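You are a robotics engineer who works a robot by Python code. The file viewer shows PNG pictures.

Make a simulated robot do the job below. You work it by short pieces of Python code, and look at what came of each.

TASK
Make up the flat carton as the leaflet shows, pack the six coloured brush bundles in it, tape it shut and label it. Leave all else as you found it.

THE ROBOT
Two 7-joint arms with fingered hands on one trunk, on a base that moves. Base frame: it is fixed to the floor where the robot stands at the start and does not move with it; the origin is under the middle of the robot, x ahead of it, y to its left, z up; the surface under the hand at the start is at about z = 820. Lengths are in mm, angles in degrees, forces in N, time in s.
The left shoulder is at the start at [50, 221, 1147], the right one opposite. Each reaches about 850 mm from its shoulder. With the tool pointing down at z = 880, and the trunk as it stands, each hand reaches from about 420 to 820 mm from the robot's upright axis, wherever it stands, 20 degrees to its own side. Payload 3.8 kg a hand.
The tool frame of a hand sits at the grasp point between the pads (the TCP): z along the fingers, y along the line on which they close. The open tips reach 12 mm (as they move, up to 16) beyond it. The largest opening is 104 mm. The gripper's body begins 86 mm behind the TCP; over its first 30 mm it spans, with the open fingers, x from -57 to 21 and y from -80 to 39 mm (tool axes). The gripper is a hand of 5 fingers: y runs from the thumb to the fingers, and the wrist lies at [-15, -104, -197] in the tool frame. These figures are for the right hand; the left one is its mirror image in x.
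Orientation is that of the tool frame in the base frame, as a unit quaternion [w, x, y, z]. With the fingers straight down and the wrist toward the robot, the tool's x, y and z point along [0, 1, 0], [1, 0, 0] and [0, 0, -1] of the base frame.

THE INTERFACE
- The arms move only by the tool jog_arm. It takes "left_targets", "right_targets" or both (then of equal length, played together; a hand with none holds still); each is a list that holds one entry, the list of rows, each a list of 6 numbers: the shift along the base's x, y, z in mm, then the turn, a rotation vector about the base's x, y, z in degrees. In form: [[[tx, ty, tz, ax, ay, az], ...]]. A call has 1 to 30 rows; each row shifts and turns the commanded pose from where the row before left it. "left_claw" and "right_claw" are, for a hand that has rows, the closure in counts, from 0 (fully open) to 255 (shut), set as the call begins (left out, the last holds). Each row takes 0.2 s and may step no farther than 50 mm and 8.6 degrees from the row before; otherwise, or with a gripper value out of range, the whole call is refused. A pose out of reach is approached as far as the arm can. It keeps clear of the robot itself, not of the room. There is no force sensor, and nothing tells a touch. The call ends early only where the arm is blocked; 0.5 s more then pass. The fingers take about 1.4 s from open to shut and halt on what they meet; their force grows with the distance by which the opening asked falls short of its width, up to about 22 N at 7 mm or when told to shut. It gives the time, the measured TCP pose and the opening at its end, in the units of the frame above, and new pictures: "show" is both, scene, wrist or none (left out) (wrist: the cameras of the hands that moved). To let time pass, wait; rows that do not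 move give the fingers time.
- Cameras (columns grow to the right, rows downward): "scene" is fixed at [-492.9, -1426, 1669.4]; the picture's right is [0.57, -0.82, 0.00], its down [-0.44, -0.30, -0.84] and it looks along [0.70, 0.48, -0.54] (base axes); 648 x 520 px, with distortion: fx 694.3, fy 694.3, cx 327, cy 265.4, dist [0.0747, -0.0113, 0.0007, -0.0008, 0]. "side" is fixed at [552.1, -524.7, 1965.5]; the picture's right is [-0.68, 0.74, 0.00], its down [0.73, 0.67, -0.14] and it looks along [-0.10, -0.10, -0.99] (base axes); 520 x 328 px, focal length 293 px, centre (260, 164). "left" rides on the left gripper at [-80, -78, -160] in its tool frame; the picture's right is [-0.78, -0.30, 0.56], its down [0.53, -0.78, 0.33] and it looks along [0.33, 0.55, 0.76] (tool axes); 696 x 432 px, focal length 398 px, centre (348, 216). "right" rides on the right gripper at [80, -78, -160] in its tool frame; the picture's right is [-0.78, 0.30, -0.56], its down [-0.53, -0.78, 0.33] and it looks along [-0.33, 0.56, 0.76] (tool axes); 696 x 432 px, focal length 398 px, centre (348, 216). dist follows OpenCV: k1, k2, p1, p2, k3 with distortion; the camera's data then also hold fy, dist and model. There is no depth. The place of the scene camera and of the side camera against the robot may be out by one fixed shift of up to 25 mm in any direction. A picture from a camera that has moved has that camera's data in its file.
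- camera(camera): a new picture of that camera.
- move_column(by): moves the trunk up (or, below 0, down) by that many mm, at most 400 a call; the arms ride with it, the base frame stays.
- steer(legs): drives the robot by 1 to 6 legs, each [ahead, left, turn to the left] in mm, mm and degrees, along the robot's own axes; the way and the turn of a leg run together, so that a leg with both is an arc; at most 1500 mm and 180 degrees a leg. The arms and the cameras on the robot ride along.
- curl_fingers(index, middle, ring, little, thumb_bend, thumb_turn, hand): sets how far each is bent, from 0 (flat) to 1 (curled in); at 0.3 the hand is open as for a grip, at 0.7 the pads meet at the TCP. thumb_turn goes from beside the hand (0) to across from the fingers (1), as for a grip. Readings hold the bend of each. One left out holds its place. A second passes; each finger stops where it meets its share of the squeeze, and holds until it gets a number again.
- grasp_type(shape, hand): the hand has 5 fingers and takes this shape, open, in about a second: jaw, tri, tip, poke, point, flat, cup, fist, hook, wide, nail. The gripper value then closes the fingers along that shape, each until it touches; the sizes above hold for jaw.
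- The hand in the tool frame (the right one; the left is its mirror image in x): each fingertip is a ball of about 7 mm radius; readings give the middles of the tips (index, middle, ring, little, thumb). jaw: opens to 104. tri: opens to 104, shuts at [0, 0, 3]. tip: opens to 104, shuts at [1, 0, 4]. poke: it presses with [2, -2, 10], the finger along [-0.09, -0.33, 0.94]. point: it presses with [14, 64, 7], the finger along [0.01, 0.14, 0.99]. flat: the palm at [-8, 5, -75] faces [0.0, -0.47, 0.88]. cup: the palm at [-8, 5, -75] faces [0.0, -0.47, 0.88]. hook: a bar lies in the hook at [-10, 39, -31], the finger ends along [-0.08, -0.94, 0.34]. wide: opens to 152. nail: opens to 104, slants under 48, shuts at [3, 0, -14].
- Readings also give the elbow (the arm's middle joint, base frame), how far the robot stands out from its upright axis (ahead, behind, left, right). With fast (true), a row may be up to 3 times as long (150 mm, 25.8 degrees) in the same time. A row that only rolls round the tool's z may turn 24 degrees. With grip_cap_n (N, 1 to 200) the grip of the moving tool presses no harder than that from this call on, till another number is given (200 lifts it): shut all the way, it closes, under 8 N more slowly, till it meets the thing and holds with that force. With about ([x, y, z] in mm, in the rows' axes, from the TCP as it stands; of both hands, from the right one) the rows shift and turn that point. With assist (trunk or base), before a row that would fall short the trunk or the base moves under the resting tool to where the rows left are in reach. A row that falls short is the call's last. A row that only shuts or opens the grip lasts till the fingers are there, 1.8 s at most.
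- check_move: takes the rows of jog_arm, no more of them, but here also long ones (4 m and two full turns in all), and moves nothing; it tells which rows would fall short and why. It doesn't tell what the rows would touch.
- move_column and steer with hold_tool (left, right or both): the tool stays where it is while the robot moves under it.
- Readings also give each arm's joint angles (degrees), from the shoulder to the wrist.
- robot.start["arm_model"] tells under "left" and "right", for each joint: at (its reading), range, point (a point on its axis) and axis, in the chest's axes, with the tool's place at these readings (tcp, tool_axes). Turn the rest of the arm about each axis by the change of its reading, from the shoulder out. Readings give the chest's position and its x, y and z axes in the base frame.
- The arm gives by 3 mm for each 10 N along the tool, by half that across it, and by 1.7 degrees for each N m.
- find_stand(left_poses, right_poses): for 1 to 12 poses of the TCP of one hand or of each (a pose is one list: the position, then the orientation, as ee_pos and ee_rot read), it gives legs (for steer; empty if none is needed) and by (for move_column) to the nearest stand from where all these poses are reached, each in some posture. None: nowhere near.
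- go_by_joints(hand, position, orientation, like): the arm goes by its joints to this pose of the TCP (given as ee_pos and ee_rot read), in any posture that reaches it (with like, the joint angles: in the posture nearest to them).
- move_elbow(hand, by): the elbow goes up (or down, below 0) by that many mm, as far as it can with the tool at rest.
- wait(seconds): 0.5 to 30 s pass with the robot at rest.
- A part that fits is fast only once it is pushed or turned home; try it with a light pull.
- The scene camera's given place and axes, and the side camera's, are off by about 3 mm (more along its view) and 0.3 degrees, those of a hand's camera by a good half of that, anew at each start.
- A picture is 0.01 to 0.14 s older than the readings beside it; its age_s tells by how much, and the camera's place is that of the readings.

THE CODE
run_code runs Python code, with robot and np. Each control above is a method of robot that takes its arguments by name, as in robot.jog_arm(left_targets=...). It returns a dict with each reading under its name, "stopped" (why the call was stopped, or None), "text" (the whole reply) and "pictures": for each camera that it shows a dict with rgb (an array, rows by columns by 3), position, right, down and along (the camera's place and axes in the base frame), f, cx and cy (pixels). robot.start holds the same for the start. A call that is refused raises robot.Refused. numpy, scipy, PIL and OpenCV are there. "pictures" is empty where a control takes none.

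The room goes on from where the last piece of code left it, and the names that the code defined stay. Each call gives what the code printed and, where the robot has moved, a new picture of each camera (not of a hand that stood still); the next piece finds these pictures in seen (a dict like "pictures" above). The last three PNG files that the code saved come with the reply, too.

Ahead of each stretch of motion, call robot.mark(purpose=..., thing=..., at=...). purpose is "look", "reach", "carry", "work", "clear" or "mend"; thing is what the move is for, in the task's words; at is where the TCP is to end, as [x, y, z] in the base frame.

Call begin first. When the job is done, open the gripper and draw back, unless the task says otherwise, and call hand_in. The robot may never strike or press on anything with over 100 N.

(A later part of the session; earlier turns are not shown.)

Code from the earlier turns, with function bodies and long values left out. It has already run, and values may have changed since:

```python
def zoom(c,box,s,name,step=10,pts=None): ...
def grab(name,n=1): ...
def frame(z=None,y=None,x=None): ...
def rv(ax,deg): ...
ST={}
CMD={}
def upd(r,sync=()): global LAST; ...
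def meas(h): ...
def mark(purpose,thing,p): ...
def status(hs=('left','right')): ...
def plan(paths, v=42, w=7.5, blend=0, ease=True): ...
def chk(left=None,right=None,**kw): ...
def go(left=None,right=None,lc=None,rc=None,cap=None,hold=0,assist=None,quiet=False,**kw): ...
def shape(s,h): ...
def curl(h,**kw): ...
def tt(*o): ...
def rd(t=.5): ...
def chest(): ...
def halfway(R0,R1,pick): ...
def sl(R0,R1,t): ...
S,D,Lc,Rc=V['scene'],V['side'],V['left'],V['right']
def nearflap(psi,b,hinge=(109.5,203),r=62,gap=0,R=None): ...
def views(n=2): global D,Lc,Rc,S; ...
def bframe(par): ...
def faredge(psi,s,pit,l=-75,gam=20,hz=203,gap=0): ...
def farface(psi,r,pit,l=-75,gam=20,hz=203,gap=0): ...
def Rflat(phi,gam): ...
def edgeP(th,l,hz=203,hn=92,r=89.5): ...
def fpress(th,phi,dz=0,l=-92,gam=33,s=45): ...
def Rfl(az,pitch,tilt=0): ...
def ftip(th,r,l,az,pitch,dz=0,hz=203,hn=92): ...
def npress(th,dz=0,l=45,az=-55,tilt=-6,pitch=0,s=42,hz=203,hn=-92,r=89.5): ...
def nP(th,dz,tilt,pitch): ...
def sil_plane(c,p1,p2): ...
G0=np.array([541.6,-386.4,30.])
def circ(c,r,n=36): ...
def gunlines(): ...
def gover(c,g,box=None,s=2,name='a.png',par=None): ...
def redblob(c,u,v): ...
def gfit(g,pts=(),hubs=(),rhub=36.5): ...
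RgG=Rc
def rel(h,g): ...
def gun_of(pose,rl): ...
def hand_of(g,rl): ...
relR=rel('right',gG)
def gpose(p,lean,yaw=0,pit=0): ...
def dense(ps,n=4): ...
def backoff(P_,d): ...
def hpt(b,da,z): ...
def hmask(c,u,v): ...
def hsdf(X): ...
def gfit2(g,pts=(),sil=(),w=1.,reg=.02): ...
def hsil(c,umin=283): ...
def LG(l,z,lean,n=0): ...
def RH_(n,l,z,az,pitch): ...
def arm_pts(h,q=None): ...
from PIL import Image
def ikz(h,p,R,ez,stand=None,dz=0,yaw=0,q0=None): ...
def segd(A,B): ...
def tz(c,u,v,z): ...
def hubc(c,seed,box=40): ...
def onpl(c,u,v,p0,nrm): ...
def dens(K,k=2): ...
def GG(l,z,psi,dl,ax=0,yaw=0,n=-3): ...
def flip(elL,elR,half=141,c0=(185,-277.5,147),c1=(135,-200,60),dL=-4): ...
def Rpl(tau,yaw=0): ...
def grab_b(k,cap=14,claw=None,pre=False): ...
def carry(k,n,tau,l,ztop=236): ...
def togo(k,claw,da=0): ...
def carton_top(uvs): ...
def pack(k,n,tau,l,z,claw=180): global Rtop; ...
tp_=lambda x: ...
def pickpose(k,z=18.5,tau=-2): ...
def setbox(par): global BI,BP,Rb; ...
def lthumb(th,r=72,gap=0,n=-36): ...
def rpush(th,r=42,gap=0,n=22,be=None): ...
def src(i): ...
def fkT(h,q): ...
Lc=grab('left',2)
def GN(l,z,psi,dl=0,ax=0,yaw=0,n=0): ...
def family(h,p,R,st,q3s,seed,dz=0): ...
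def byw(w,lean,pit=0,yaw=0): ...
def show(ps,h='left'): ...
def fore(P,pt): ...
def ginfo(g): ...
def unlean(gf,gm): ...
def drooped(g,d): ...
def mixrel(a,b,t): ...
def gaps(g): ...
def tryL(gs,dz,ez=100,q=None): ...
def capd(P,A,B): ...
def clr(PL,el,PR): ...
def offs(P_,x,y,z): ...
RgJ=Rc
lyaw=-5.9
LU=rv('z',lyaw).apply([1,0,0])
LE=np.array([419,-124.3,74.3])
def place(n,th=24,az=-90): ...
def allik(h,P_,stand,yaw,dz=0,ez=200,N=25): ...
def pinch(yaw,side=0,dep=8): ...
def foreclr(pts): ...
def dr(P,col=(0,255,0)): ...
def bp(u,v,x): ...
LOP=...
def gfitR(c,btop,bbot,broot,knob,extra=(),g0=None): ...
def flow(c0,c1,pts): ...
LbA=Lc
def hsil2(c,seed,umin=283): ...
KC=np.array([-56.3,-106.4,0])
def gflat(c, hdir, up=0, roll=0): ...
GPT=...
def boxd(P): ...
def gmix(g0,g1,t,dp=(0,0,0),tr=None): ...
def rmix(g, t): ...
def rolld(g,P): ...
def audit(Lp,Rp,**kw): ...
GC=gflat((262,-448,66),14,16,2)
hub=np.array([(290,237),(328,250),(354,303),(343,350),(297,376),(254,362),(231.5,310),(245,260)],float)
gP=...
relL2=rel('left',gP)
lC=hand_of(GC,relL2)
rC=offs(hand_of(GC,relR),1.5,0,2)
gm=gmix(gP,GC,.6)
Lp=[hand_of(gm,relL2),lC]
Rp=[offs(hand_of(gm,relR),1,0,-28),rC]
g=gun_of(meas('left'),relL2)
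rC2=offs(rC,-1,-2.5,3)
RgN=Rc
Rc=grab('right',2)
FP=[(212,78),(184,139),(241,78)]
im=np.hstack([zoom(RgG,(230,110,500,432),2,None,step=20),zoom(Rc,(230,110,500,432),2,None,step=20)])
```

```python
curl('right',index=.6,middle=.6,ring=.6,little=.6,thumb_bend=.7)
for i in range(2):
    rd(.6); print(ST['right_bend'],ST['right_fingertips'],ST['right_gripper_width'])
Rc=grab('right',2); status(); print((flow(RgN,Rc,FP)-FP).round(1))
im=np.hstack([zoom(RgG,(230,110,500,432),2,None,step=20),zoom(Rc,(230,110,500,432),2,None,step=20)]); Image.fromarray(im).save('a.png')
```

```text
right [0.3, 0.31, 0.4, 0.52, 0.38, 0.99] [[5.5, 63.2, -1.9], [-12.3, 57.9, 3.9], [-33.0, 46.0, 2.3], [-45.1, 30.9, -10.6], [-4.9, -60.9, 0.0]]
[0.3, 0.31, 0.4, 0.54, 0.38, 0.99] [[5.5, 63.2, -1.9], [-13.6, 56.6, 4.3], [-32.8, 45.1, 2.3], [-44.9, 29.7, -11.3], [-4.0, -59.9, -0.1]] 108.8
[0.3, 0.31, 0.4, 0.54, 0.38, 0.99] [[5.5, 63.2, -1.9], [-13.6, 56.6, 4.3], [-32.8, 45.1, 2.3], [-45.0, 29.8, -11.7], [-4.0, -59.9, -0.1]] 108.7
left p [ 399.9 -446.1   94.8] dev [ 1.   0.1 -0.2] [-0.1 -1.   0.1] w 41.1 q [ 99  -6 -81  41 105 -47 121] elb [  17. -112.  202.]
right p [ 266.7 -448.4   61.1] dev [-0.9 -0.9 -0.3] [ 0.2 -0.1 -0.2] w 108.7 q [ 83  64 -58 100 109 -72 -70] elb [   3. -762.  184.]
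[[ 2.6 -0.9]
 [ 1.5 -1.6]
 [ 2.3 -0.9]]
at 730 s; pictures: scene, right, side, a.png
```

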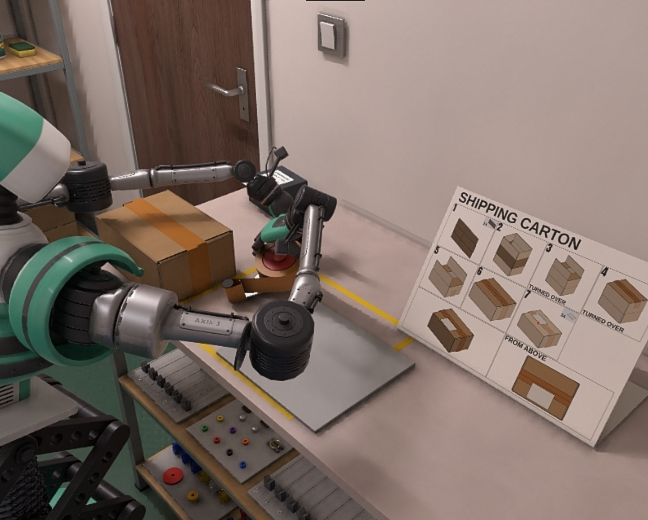

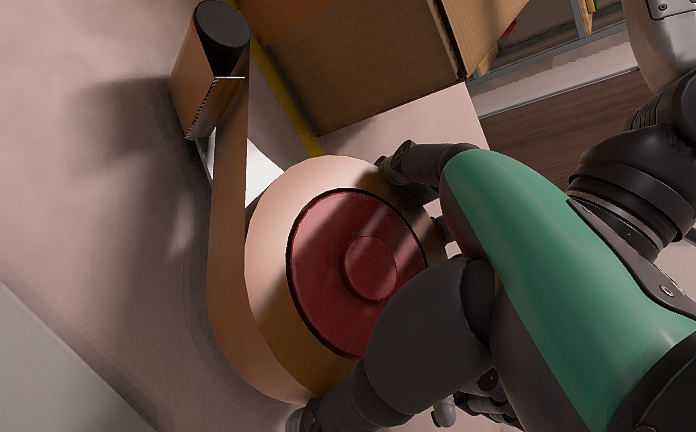

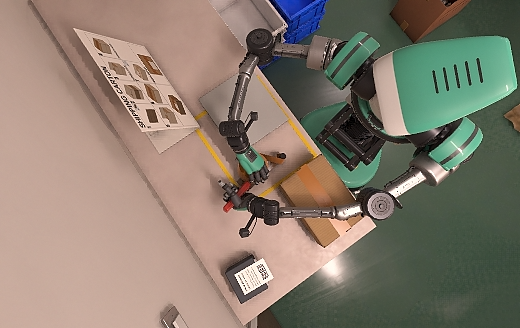

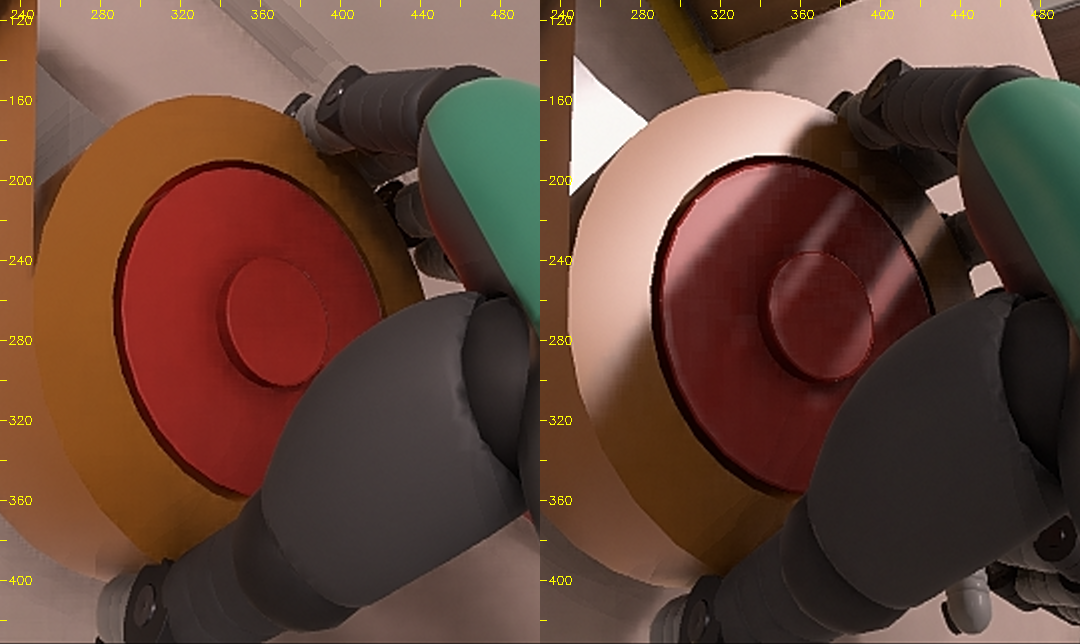

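```python
RgO=Rc
LW=(np.array([352,-195,175.]),sl(meas('left')[1],pinch(-28)[1],.5))
mark('clear','tape gun handle',LW[0])
shape('jaw','left')
rd(.9); print(ST['left_bend'],ST['right_bend'],ST['right_fingertips']); status()
views(2); FP=[(214,77),(186,138),(243,77)]; print((flow(RgO,Rc,FP)-FP).round(1))
zoom(Lc,(150,80,500,432),2.4,'l.png',step=20); zoom(Rc,(160,0,520,432),2.2,'r.png',step=20)
```

```text
left jaw [0.85, 0.87, 0.85, 0.67, 0.35, 1.0] [[-5.0, -13.2, -27.6], [8.6, -9.4, -32.7], [24.4, -14.2, -33.6], [39.9, 13.1, -10.6], [-0.5, -60.1, 0.9]]
[0.31, 0.3, 0.3, 0.09, 0.35, 0.97] [0.29, 0.31, 0.41, 0.54, 0.38, 0.99] [[5.5, 63.2, -1.9], [-13.6, 56.6, 4.3], [-32.4, 44.2, 2.0], [-45.1, 29.1, -10.8], [-3.0, -60.5, -0.2]]
left p [ 398.4 -445.6   94.4] dev [-0.5  0.7 -0.6] [-0.1  0.1  0.2] w 96.5 q [100  -6 -81  40 106 -48 121] elb [  13. -115.  207.]
right p [ 267.6 -448.6   60. ] dev [-0.1 -1.1 -1.4] [ 0.2  0.1 -0.3] w 108.6 q [ 83  64 -59 100 109 -72 -70] elb [   1. -764.  187.]
[[ 1.2 -3.6]
 [-1.1 -3.6]
 [ 1.1 -3.2]]
at 732 s; pictures: scene, left, side, l.png, r.png
```

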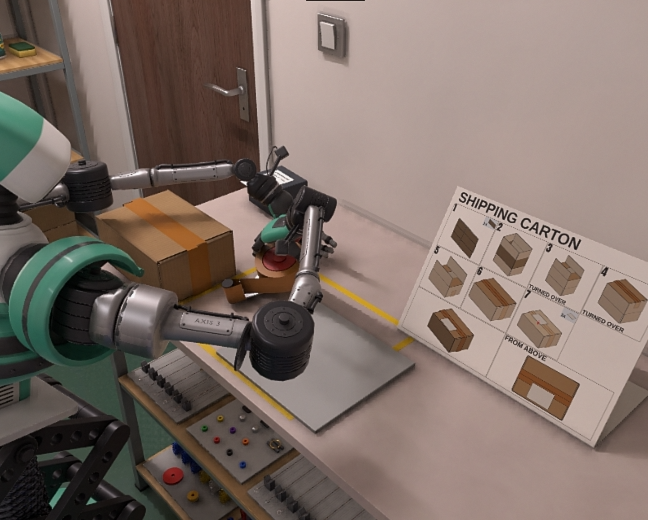

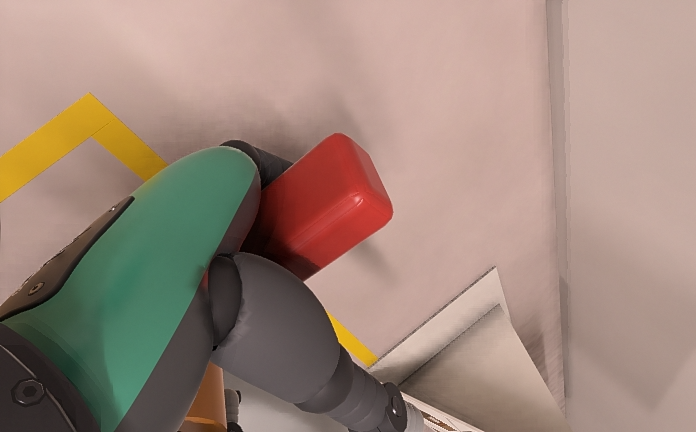

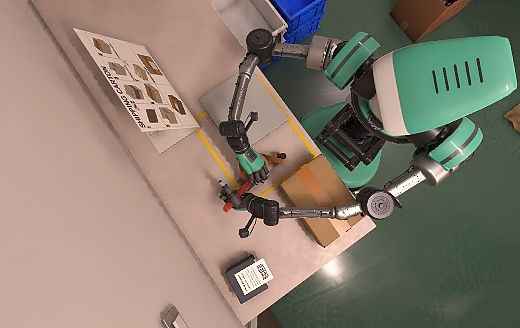

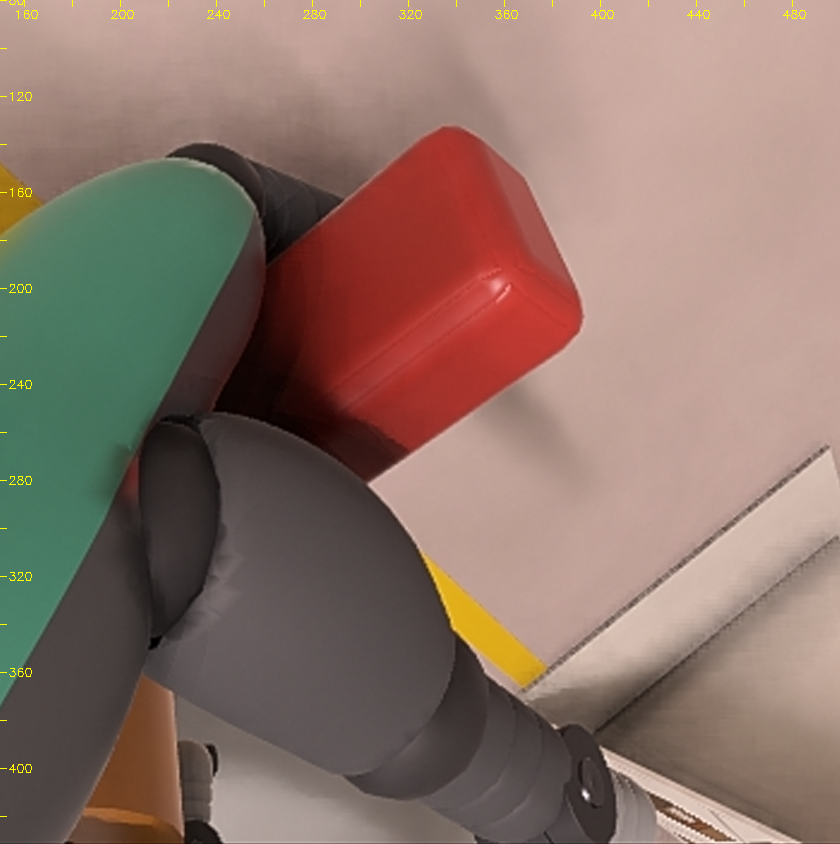

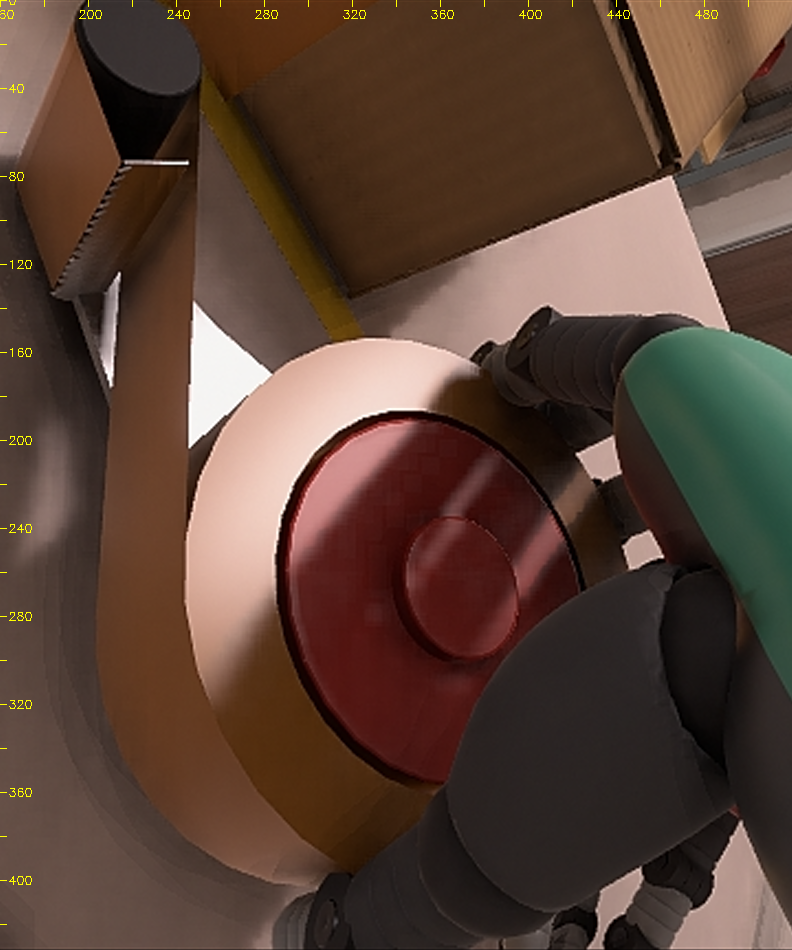

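```python
CMD['left']=meas('left'); L0=CMD['left']
Lp=[offs(L0,-3,-2,-50),offs(L0,-10,-12,-118),LW]
for P_ in dense([L0]+Lp,2):
    X=P_[0]+P_[1].apply(LOP); print(P_[0].round(),'low %.0f box %.0f'%(X[:,2].min(),boxd(X)),(P_[0]+P_[1].apply([15,-104,-197])).round())
chk(Lp,None,blend=.8,v=32)
go(left=Lp,blend=.8,v=32)
print(ST['right_bend'],ST['right_fingertips']); status(['right'])
views(2); print((flow(RgO,Rc,FP)-FP).round(1))
zoom(Rc,(160,0,520,432),2.2,'r.png',step=20)
```

```text
[ 393. -421.   98.] low 23 box 83 [ 297. -254.  211.]
[ 387. -397.  102.] low 27 box 79 [ 292. -230.  215.]
[ 380. -365.  111.] low 36 box 77 [ 284. -197.  224.]
[ 372. -332.  120.] low 45 box 73 [ 277. -165.  233.]
[ 362. -264.  148.] low 72 box 59 [ 239. -111.  254.]
[ 352. -195.  175.] low 101 box 52 [204. -63. 277.]
10 rows: every row is in reach
left fingertips at the last pose, as now bent (base frame): [[634.0, -399.0, 941.0], [620.0, -407.0, 936.0], [604.0, -411.0, 934.0], [580.0, -394.0, 925.0], [611.0, -411.0, 1055.0]]
left p [ 355.1 -195.8  177.2] dev [ 3.1 -0.8  2.2] [-0.1  0.3 -0.1] w 98.2 q [107  42 -84  88 101 -45 156] elb [-75. 103. 240.]
[0.29, 0.32, 0.42, 0.54, 0.38, 0.99] [[6.4, 64.4, -2.5], [-13.6, 56.6, 4.3], [-31.9, 42.8, 1.7], [-45.1, 29.1, -10.8], [-4.2, -58.8, 1.3]]
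right p [ 267.5 -448.2   59.9] dev [-0.1 -0.7 -1.5] [-0.1  0.1 -0.2] w 108.0 q [ 83  63 -59 100 109 -72 -70] elb [   3. -764.  186.]
[[ 1.  -7.1]
 [-4.4 -7.4]
 [ 1.1 -6.4]]
at 736 s; pictures: scene, left, side, r.png
```

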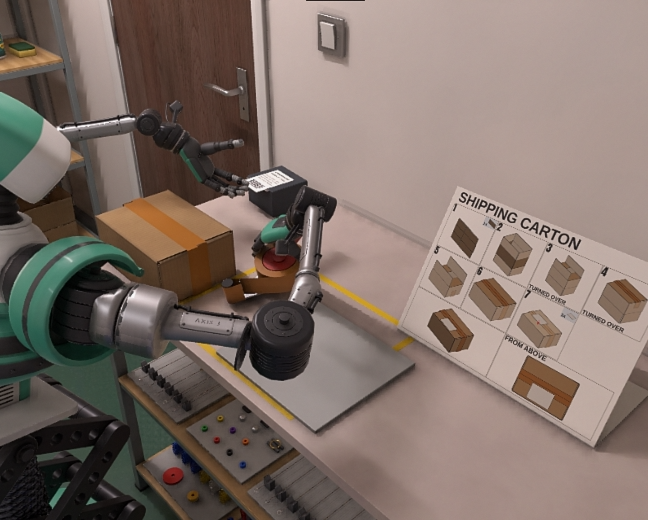

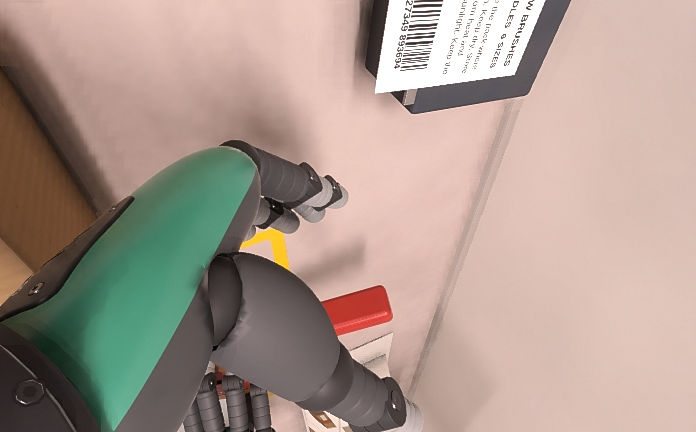

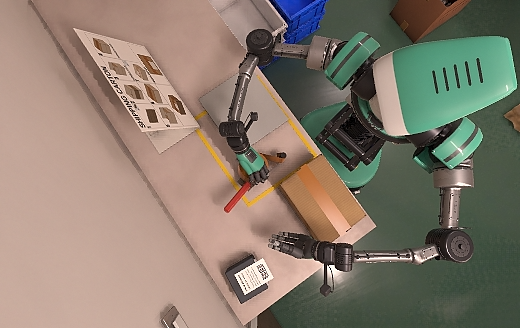

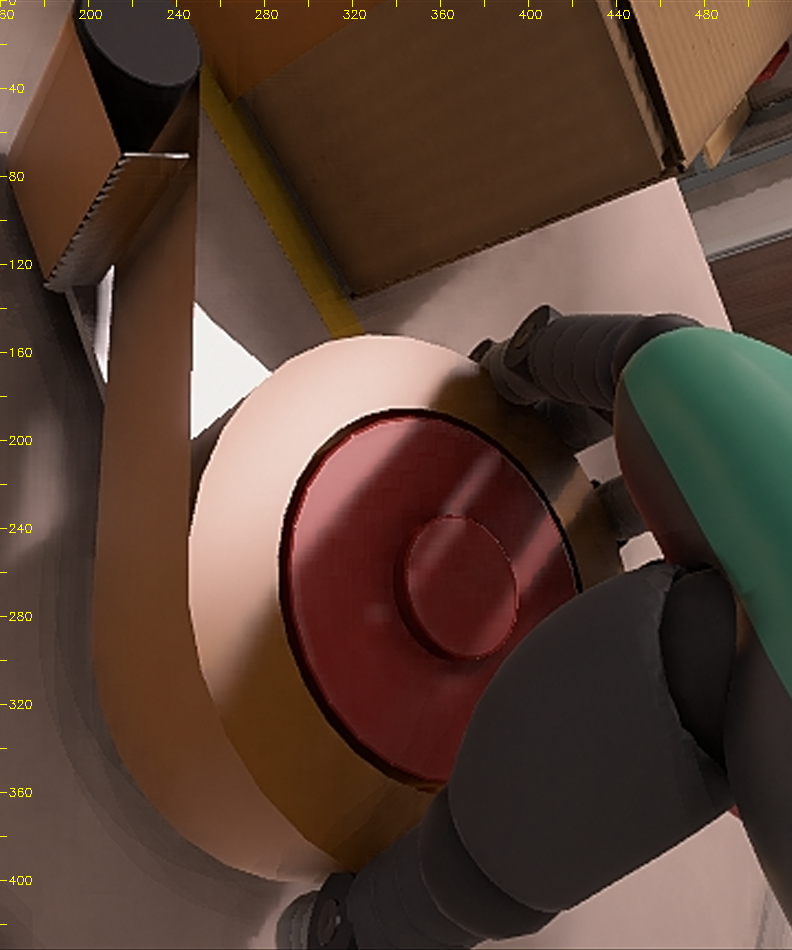

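```python
gQ=gfit(gun_of(meas('right'),relR),[('knob',Rc,369.5,266.5),('btop',Rc,215.5,70),('bbot',Rc,180.5,130.5),('broot',Rc,245,71),('hend',Lc,388,302),('hend',D,226,211),('roller',D,282.5,156),('roller',S,231.5,282)])
relR4=rel('right',gQ); print(np.degrees((relR4[1]*relR[1].inv()).as_rotvec()),(relR4[0]+relR4[1].apply(KC)),'low',(gQ[0]+gQ[1].apply(GPT))[:,2].min())
CT=G0+KC+[-3,6,0]
gs=[gflat((310,-468,60),-12,10,1),gflat((395,-472,54),-62,6,0),gflat((CT[0]-12,CT[1]+8,46),-88,3,0)]
Rp=[hand_of(g,relR4) for g in gs]
rows,poses=plan({'right':Rp},blend=1.2,v=26,w=6); qr=np.array(ST['right_joint angles'])
for PR in poses['right'][::2]+poses['right'][-1:]:
    g=gun_of(PR,relR4); X=g[0]+g[1].apply(GPT); qr,er,pr=ikz('right',PR[0],PR[1],200,q0=qr)
    print(PR[0].round(),'box %.0f low %.0f amax %.0f bmin %.0f'%(boxd(X),X[:,2].min(),X[:,0].max(),X[:,1].min()),qr.round().astype(int),round(er),pr[3].round())
chk(None,Rp+[hand_of(gflat((CT[0],CT[1],28),-90),relR4)],blend=1.2,v=26,w=6)
```

```text
rms 2.12
[ 0.9  1.7 -1.1] [ 7.   2.8 -0.8] low 2.3326492765560474
[ 273. -450.   61.] box 62 low 5 amax 443 bmin -505 [ 90  65 -67  99 111 -68 -69] 0 [   1. -765.  200.]
[ 293. -460.   61.] box 50 low 8 amax 475 bmin -513 [ 90  65 -67  98 106 -66 -59] 0 [   1. -765.  200.]
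[ 314. -470.   61.] box 40 low 12 amax 500 bmin -521 [ 90  64 -67  96 101 -63 -47] 0 [   4. -763.  200.]
[ 332. -473.   60.] box 33 low 13 amax 515 bmin -524 [ 91  63 -68  95  93 -61 -34] 0 [   9. -759.  200.]
[ 351. -475.   58.] box 57 low 14 amax 523 bmin -547 [ 92  61 -69  94  85 -61 -20] 0 [  16. -751.  200.]
[ 369. -477.   57.] box 96 low 14 amax 524 bmin -582 [ 93  58 -70  92  77 -62  -6] 0 [  26. -741.  200.]
[ 387. -479.   55.] box 139 low 14 amax 518 bmin -612 [ 94  55 -71  89  69 -64   7] 0 [  38. -727.  200.]
[ 413. -481.   52.] box 178 low 13 amax 514 bmin -638 [ 95  50 -72  83  63 -67  18] 0 [  53. -707.  200.]
[ 444. -484.   49.] box 208 low 12 amax 512 bmin -658 [ 96  43 -72  73  57 -69  26] 0 [  69. -678.  200.]
[ 468. -486.   46.] box 231 low 12 amax 537 bmin -668 [ 97  37 -71  63  53 -70  32] 0 [  82. -650.  200.]
[ 468. -486.   46.] box 231 low 12 amax 537 bmin -668 [ 97  37 -71  63  53 -70  32] 0 [  82. -650.  200.]
20 rows: every row is in reach
right fingertips at the last pose, as now bent (base frame): [[744.0, -727.0, 848.0], [733.0, -745.0, 843.0], [716.0, -762.0, 847.0], [700.0, -771.0, 860.0], [621.0, -716.0, 846.0]]
at 738 s; pictures: scene, side
```

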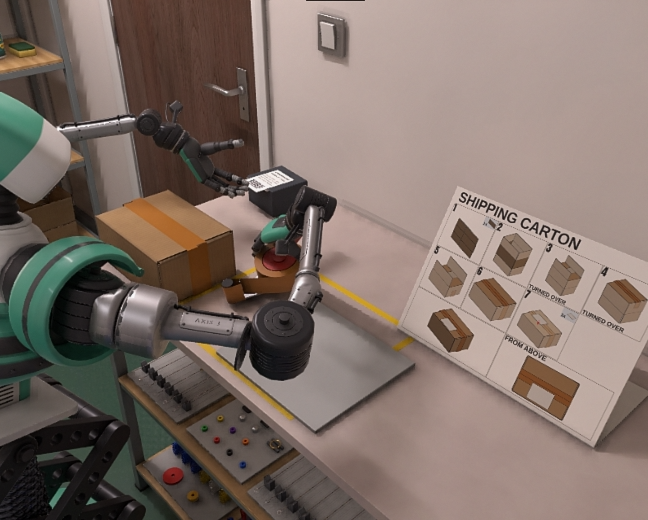

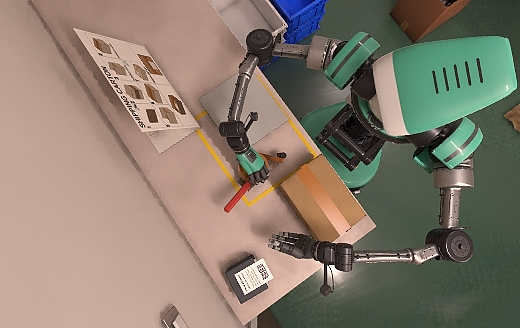

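```python
CMD['right']=(CMD['right'][0],CMD['right'][1])
gs=[gmix(gQ,gflat((310,-468,68),-12,10,1),.25,(0,0,7)),gflat((310,-468,68),-12,10,1),gflat((395,-472,60),-62,6,0),gflat((CT[0]-4,CT[1]+3,44),-89,2,0)]
Rp=[hand_of(g,relR4) for g in gs]
mark('carry','tape gun',hand_of(gflat((CT[0],CT[1],30),-90),relR4)[0])
go(right=Rp,blend=1.2,v=26,w=6)
print(ST['right_bend'],ST['right_fingertips'])
views(3); print((flow(RgO,Rc,FP)-FP).round(1)); g=gun_of(meas('right'),relR4)
gover(Rc,g,(120,0,520,432),2,'r.png'); gover(S,g,(300,130,480,330),5,'s.png'); gover(D,g,(130,100,260,240),7,'d.png')
```

```text
right p [ 477.  -490.5   43.6] dev [ 1.1  0.4 -0.3] [-0.3  0.2  0. ] w 107.4 q [ 96  36 -70  60  53 -70  30] elb [  85. -642.  201.]
[0.29, 0.32, 0.42, 0.54, 0.38, 0.99] [[6.4, 64.4, -2.5], [-13.7, 56.0, 4.3], [-31.9, 42.8, 1.7], [-45.1, 29.1, -10.8], [-3.7, -57.9, 1.0]]
[[   0.2   -6.9]
 [  43.7 -192.7]
 [  -6.7  136. ]]
at 746 s; pictures: scene, right, side, r.png, s.png, d.png
```

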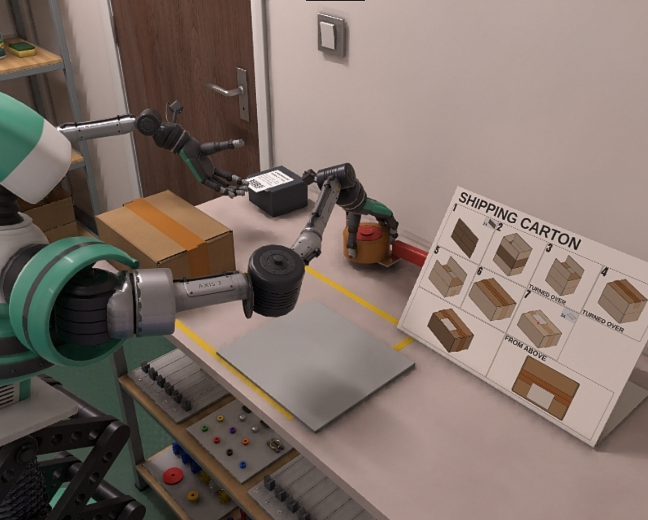

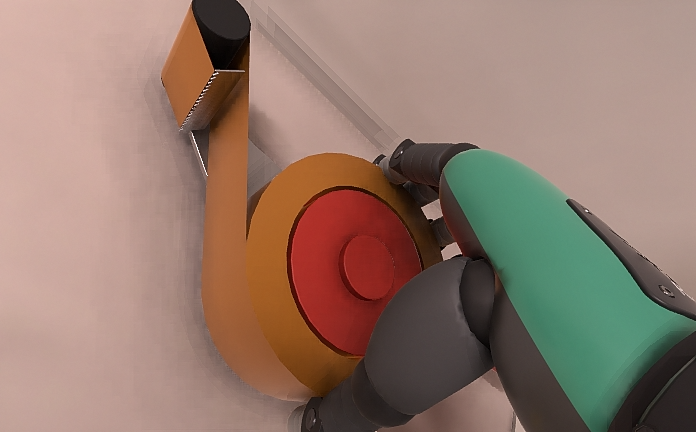

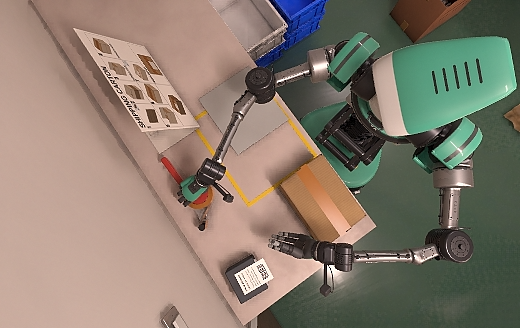

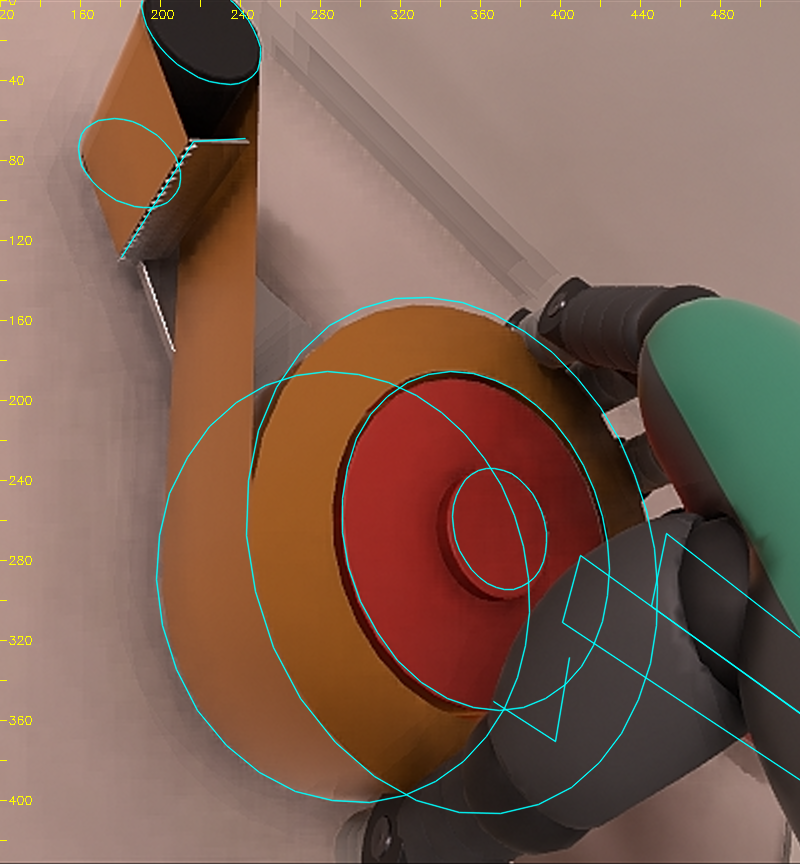

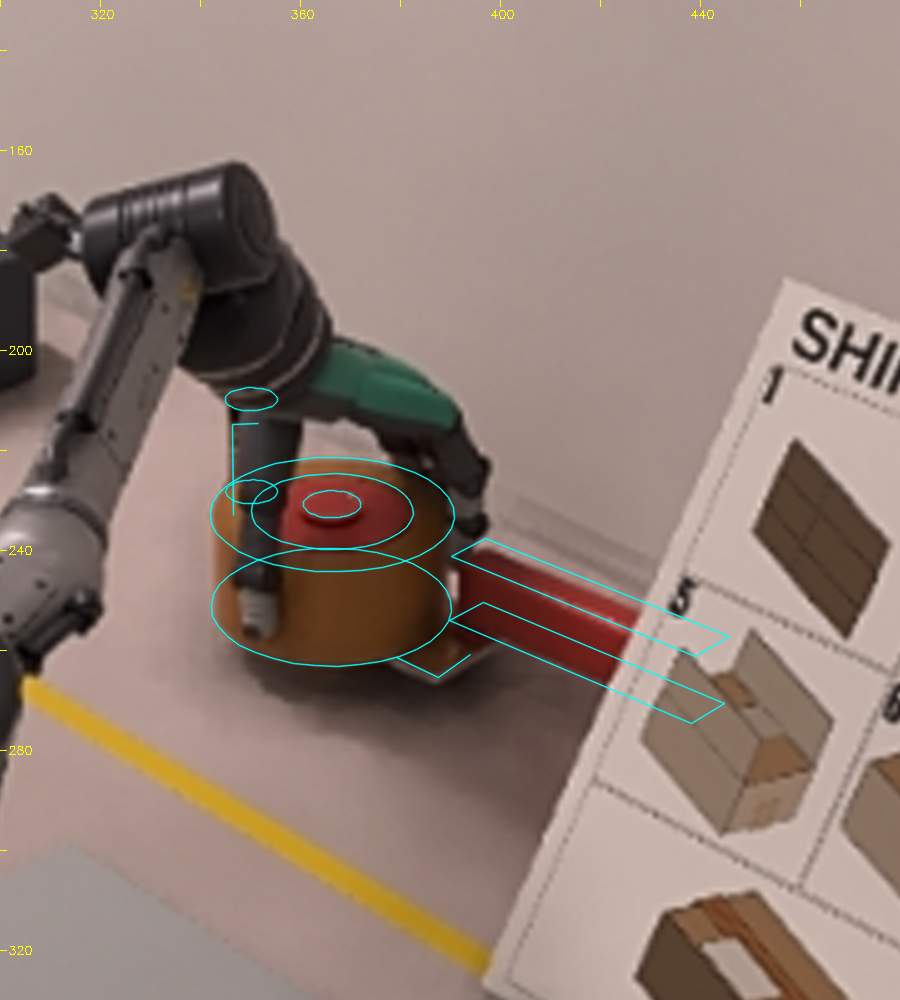

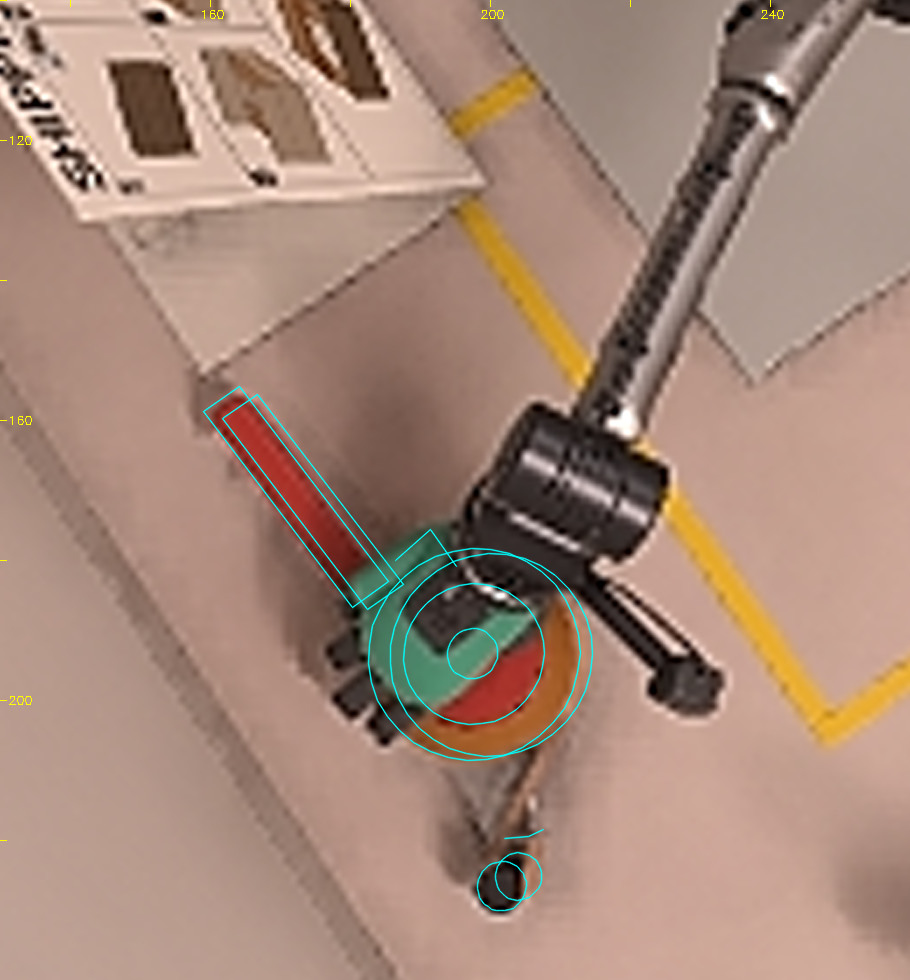

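```python
LAYf=hand_of(gflat((CT[0]+1,CT[1]-1,28.5),-90),relR4)
go(right=[LAYf],v=12,w=4)
RgP=grab('right',2)
mark('clear','tape gun',LAYf[0]+[0,0,120])
go(right=[LAYf],rc=22,hold=3)
print(ST['right_bend'],ST['right_fingertips'])
Rc=grab('right',2); FP=[(215,70),(180,130),(245,71)]; print((flow(RgP,Rc,FP)-FP).round(1))
def pinch(yaw,side=0,dep=8,pit=8):
    R=rv('z',yaw)*rv('b',pit)*frame(z=[1,0,0],y=[0,0,-1]); return (LE+LU*dep+rv('z',lyaw).apply([0,side,0]),R)
for dz in(0,90,170):
  for yaw in(-28,-40,-50):
    P_=pinch(yaw,12); o=[]
    for ez in(50,240+dz*.6):
        q,e,pts=ikz('left',P_[0],P_[1],ez,dz=dz); o.append('%s e%d elb%s c%d'%(q.round().astype(int),e,pts[3].round().astype(int),foreclr(pts)))
    print(dz,yaw,' | '.join(o))
```

```text
right p [ 480.7 -494.3   28.4] dev [-0.   0.6  0.2] [-0.2 -0.4 -0.1] w 107.7 q [ 94  36 -69  59  53 -67  31] elb [  82. -646.  189.]
right p [ 481.2 -493.5   26.5] dev [ 0.4  1.4 -1.7] [-0.2 -0.3 -0.1] w 139.0 q [ 94  36 -69  59  53 -67  31] elb [  82. -645.  190.]
[0.2, 0.2, 0.18, 0.08, 0.0, 1.0] [[5.8, 75.9, -7.3], [-11.1, 76.2, -7.7], [-28.3, 77.0, -10.9], [-44.5, 72.1, -31.5], [0.7, -77.3, -8.9]]
[[ 1.8 -2.8]
 [ 0.8 -1.7]
 [ 2.  -2.7]]
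0 -28 [ 119   30 -118   70  116  -31  171] e0 elb[-43  60 278] c103 | [ 119   30 -118   70  116  -31  171] e0 elb[-43  59 279] c103
0 -40 [ 71  -1   0  60  33 -85 136] e0 elb[-22 -64  87] c22 | [ 109   31 -102   60  121  -43  146] e0 elb[-40  62 240] c121
0 -50 [ 78   1   1  48  39 -87 124] e0 elb[-10 -53 119] c35 | [ 110   26 -105   48  138  -52  125] e0 elb[-26  41 240] c137
90 -28 [ 103   30 -107   65  103  -28  171] e0 elb[-38  59 299] c103 | [ 105   29 -110   66  105  -27  171] e0 elb[-36  57 304] c103
90 -40 [ 65  -1   0  55  34 -75 130] e0 elb[-39 -67 150] c49 | [ 102   28 -107   55  129  -35  137] e0 elb[-32  49 294] c124
90 -50 [ 73   1   1  41  40 -78 116] e0 elb[-21 -55 184] c77 | [ 103   22 -113   41  150  -46  113] e0 elb[-17  23 294] c141
170 -28 [ 56  -2  -3  56  28 -61 139] e0 elb[-65 -84 195] c81 | [  96   24 -111   56  112  -21  160] e0 elb[-28  35 342] c103
170 -40 [ 63  -1   0  44  37 -65 122] e0 elb[-43 -68 223] c104 | [  97   20 -117   44  151  -30  119] e0 elb[-18  18 342] c125
170 -50 [ 76   1   1  21  44 -65 104] e0 elb[-13 -53 280] c130 | [  92   11 -117   20  163  -49  100] e0 elb[ -6 -30 317] c139
at 752 s; pictures: scene, right, side
```

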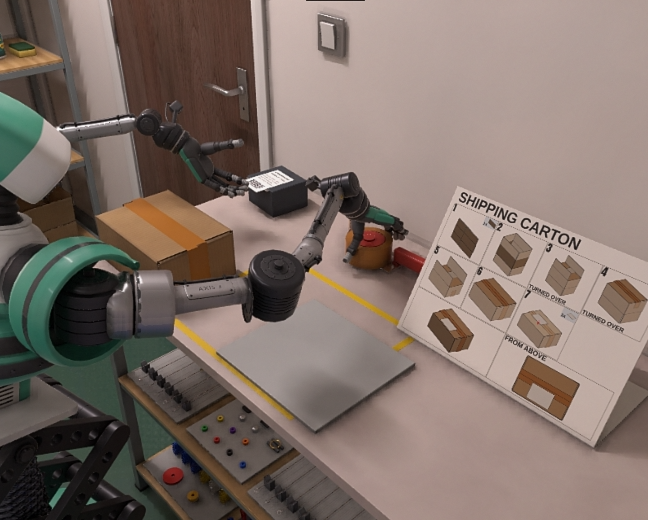

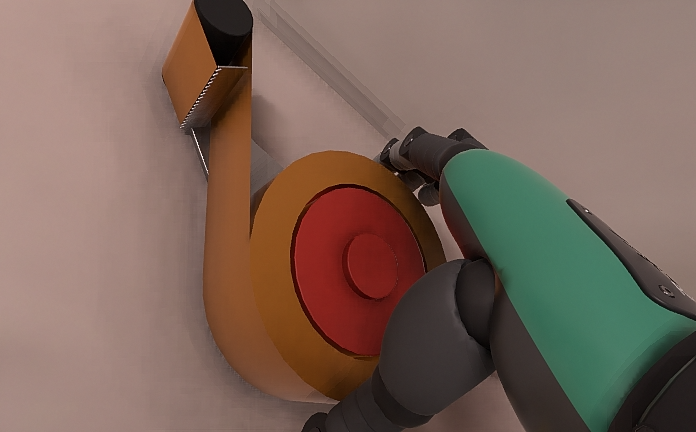

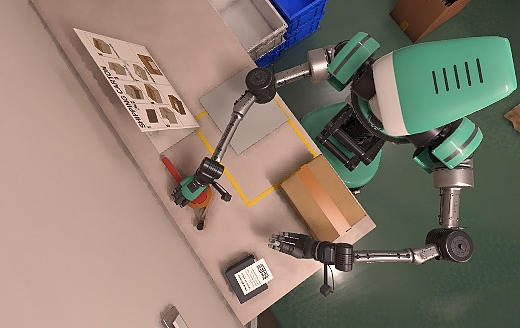

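```python
r=upd(robot.move_column(by=120,hold_tool='left'),('left','right')); print(r.get('stopped'))
status(); print(chest()[0].round(),chest()[1].as_rotvec(degrees=True).round(1))
views(4); LbB=Lc
zoom(Lc,(340,0,600,150),4,'l.png',step=10); zoom(D,(130,100,300,320),4.5,'d.png')
```

```text
None
left p [ 353.4 -197.2  177.9] dev [0. 0. 0.] [0. 0. 0.] w 98.2 q [ 86  34 -89  72 107 -34 138] elb [-94.  64. 321.]
right p [ 480.6 -494.9  145.5] dev [0. 0. 0.] [0. 0. 0.] w 139.0 q [ 81  17 -38  31  30 -64  13] elb [  56. -567.  312.]
[-316. -346.  367.] [-0.6  6.  11.1]
at 760 s; pictures: scene, right, side, l.png, d.png
```

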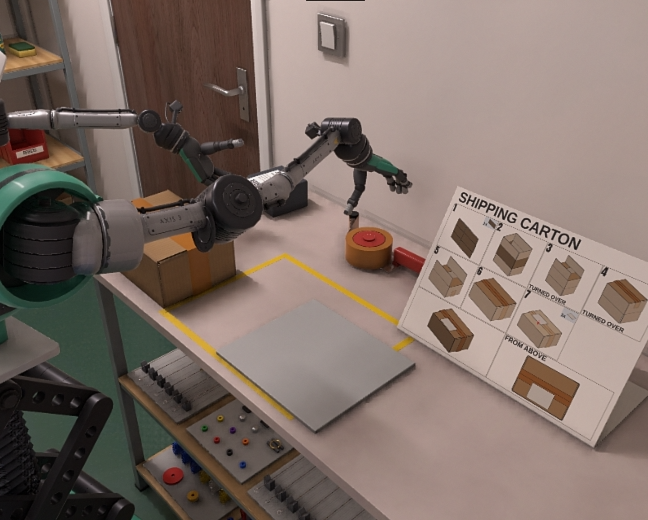

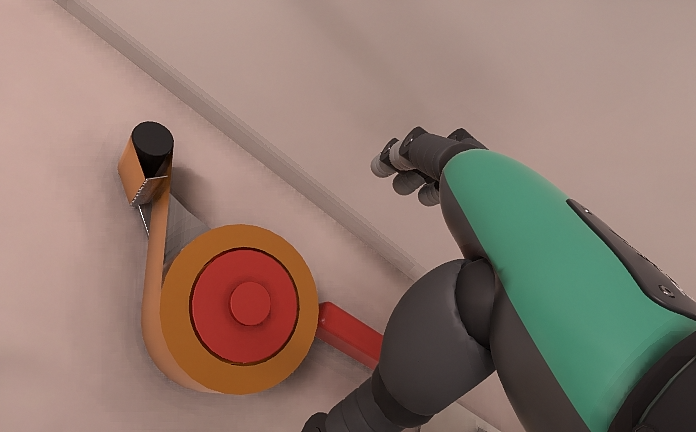

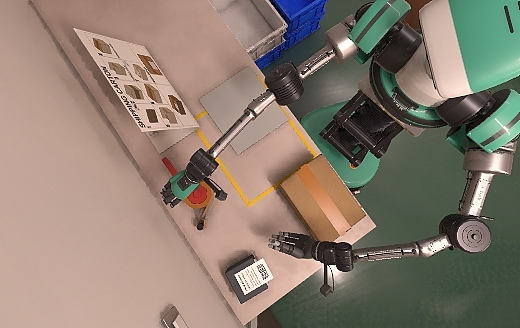

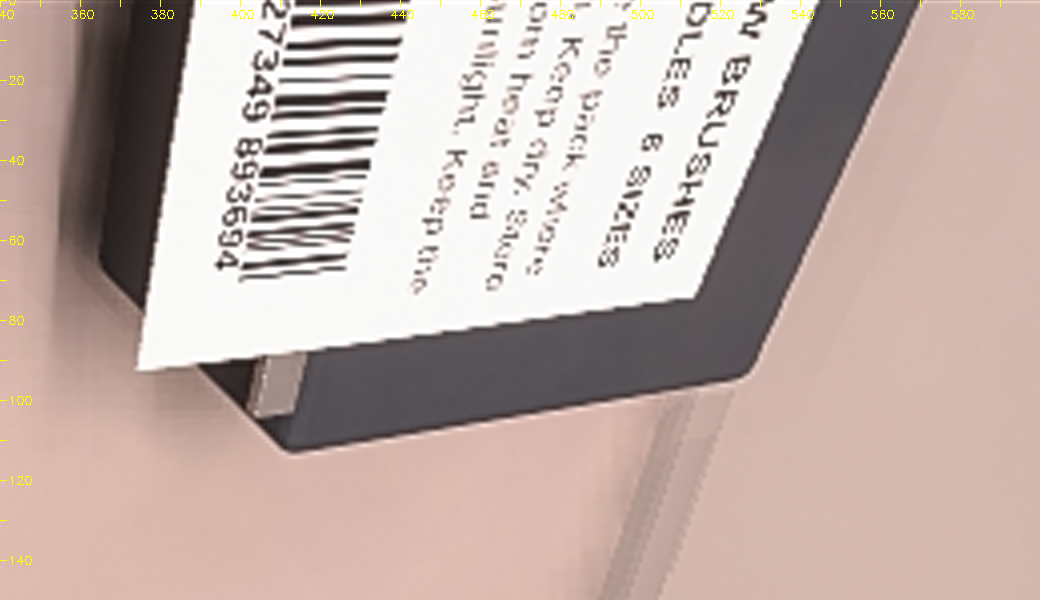

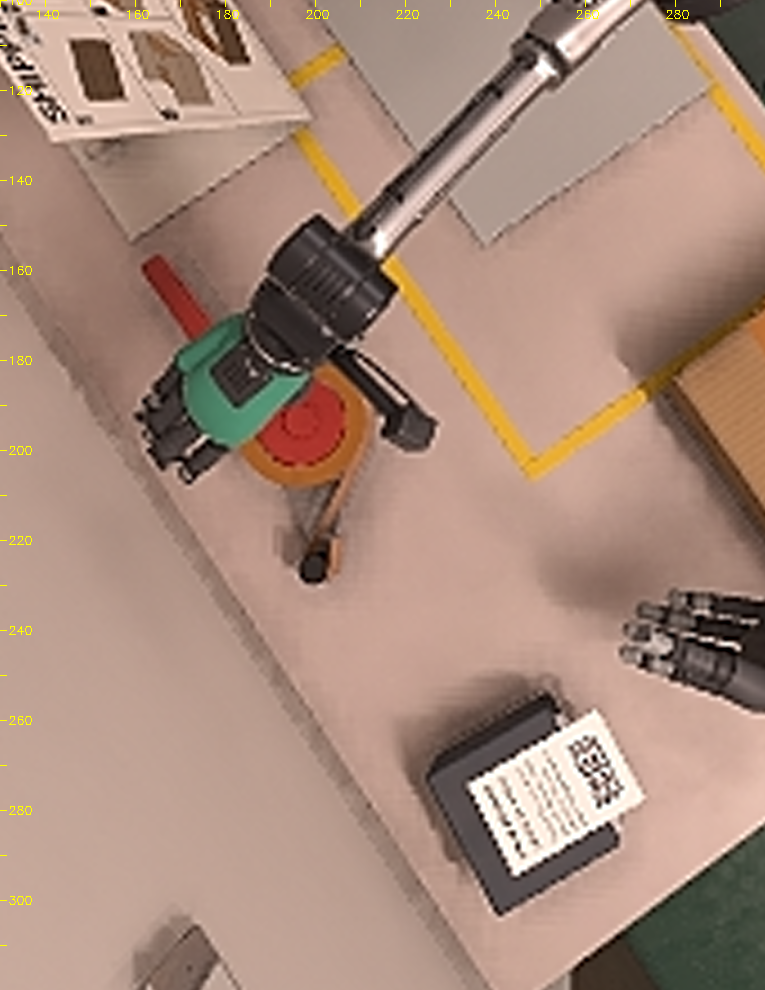

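```python
print('gun knob',tz(Rc,250.5,303.5,58.5),'was',(G0+KC)[:2],'roller',tz(Rc,153,142,54.8),'was',G0[:2])
zoom(LbA,(35,0,235,160),5,'a.png',step=10)
for yaw in(-20,-28,-35):
  for pit in(8,15):
    P_=pinch(yaw,10,8,pit); o=[]
    for ez in(50,330):
        q,e,pts=ikz('left',P_[0],P_[1],ez); o.append('%s e%d elb%s c%d'%(q.round().astype(int),e,pts[3].round().astype(int),foreclr(pts)))
    print(yaw,pit,' | '.join(o))
```

```text
gun knob [ 481.  -485.2   58.5] was [ 485.3 -492.8] roller [ 537.4 -380.1   54.8] was [ 541.6 -386.4]
-20 8 [  85   17 -102   44  101  -27  171] e1 elb[-55 -10 304] c94 | [  92   15 -121   44  122  -21  166] e0 elb[-48 -17 330] c94
-20 15 [ 63  -5  -3  37  17 -60 151] e0 elb[ -59 -100  230] c110 | [  92   11 -119   37  122  -32  166] e0 elb[-41 -36 330] c119
-28 8 [ 62  -3  -2  37  29 -57 136] e0 elb[-65 -87 222] c94 | [  93   12 -130   36  158  -26  133] e0 elb[-43 -30 330] c102
-28 15 [ 68  -4  -2  28  24 -60 139] e0 elb[-50 -90 253] c115 | [  94    6 -136   28  158  -36  138] e0 elb[-36 -56 330] c124
-35 8 [ 69  -2  -1  23  36 -56 123] e0 elb[-50 -77 257] c106 | [  88    8 -125   22  163  -38  119] e0 elb[-41 -50 305] c111
-35 15 [ 77  -1 -16  13  44 -56 128] e3 elb[-38 -80 295] c125 | [ 82   3 -79  11 106 -50 129] e3 elb[-37 -81 299] c126
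at 760 s; pictures: a.png
```

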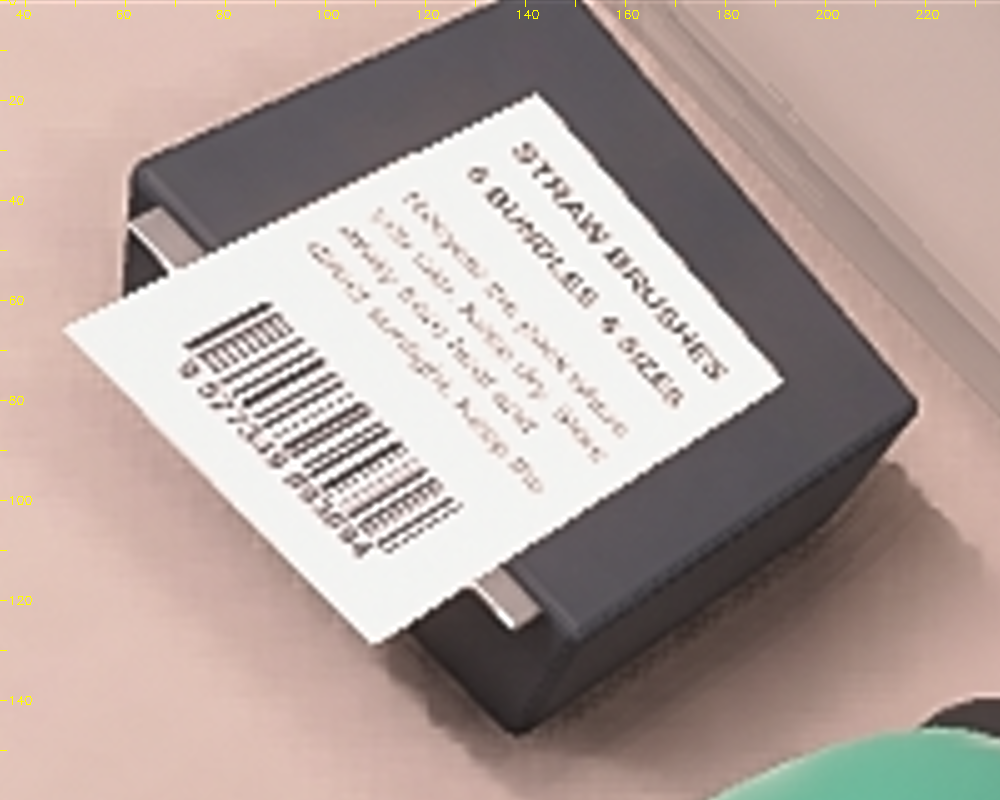

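```python
nr=tt((LbA,109.8,129),(LbB,374.2,92.5)); fr=tt((LbA,191.3,76),(LbB,513.5,74.3))
nr2=tt((LbA,109.8,129),(LbB,374.2,92.5),(RgJ,150.6,40.3),(D,262.3,257.4)); fr2=tt((LbA,191.3,76),(LbB,513.5,74.3),(RgJ,148.6,119.7),(D,233.6,274.1))
lipr=tt((LbA,138.5,125.8),(LbB,403,104.3))
for z in(73,75):
    print(z,'nl',tz(LbA,47.5,66,z),'nr',tz(LbA,109.8,129,z),tz(LbB,374.2,92.5,z),'fr',tz(LbA,191.3,76,z),tz(LbB,513.5,74.3,z),'fl',tz(LbA,142,18.3,z),'lip',tz(LbA,60.5,45,z),tz(LbB,403,104.3,z))
```

```text
[ 412.4 -159.4   78.7] [1.4, 1.4]
[ 523.1 -170.3   80.6] [0.7, 0.7]
[ 414.9 -161.6   73.7] [3.4, 1.6, 0.8, 1.7]
[ 528.9 -173.1   74.7] [4.2, 1.5, 1.1, 2.1]
[ 435.5 -174.1   77.5] [1.0, 1.0]
73 nl [420.4 -82.8  73. ] nr [ 412.9 -158.9   73. ] [ 417.  -163.2   73. ] fr [ 526.9 -169.7   73. ] [ 532.7 -175.8   73. ] fl [535.  -93.3  73. ] lip [445.7 -73.8  73. ] [ 439.6 -177.3   73. ]
75 nl [419.7 -83.5  75. ] nr [ 412.2 -159.2   75. ] [ 415.9 -161.9   75. ] fr [ 525.7 -170.    75. ] [ 530.4 -174.4   75. ] fl [533.8 -93.9  75. ] lip [444.8 -74.5  75. ] [ 438.2 -175.9   75. ]
at 760 s; pictures: none, as the robot has not moved
```

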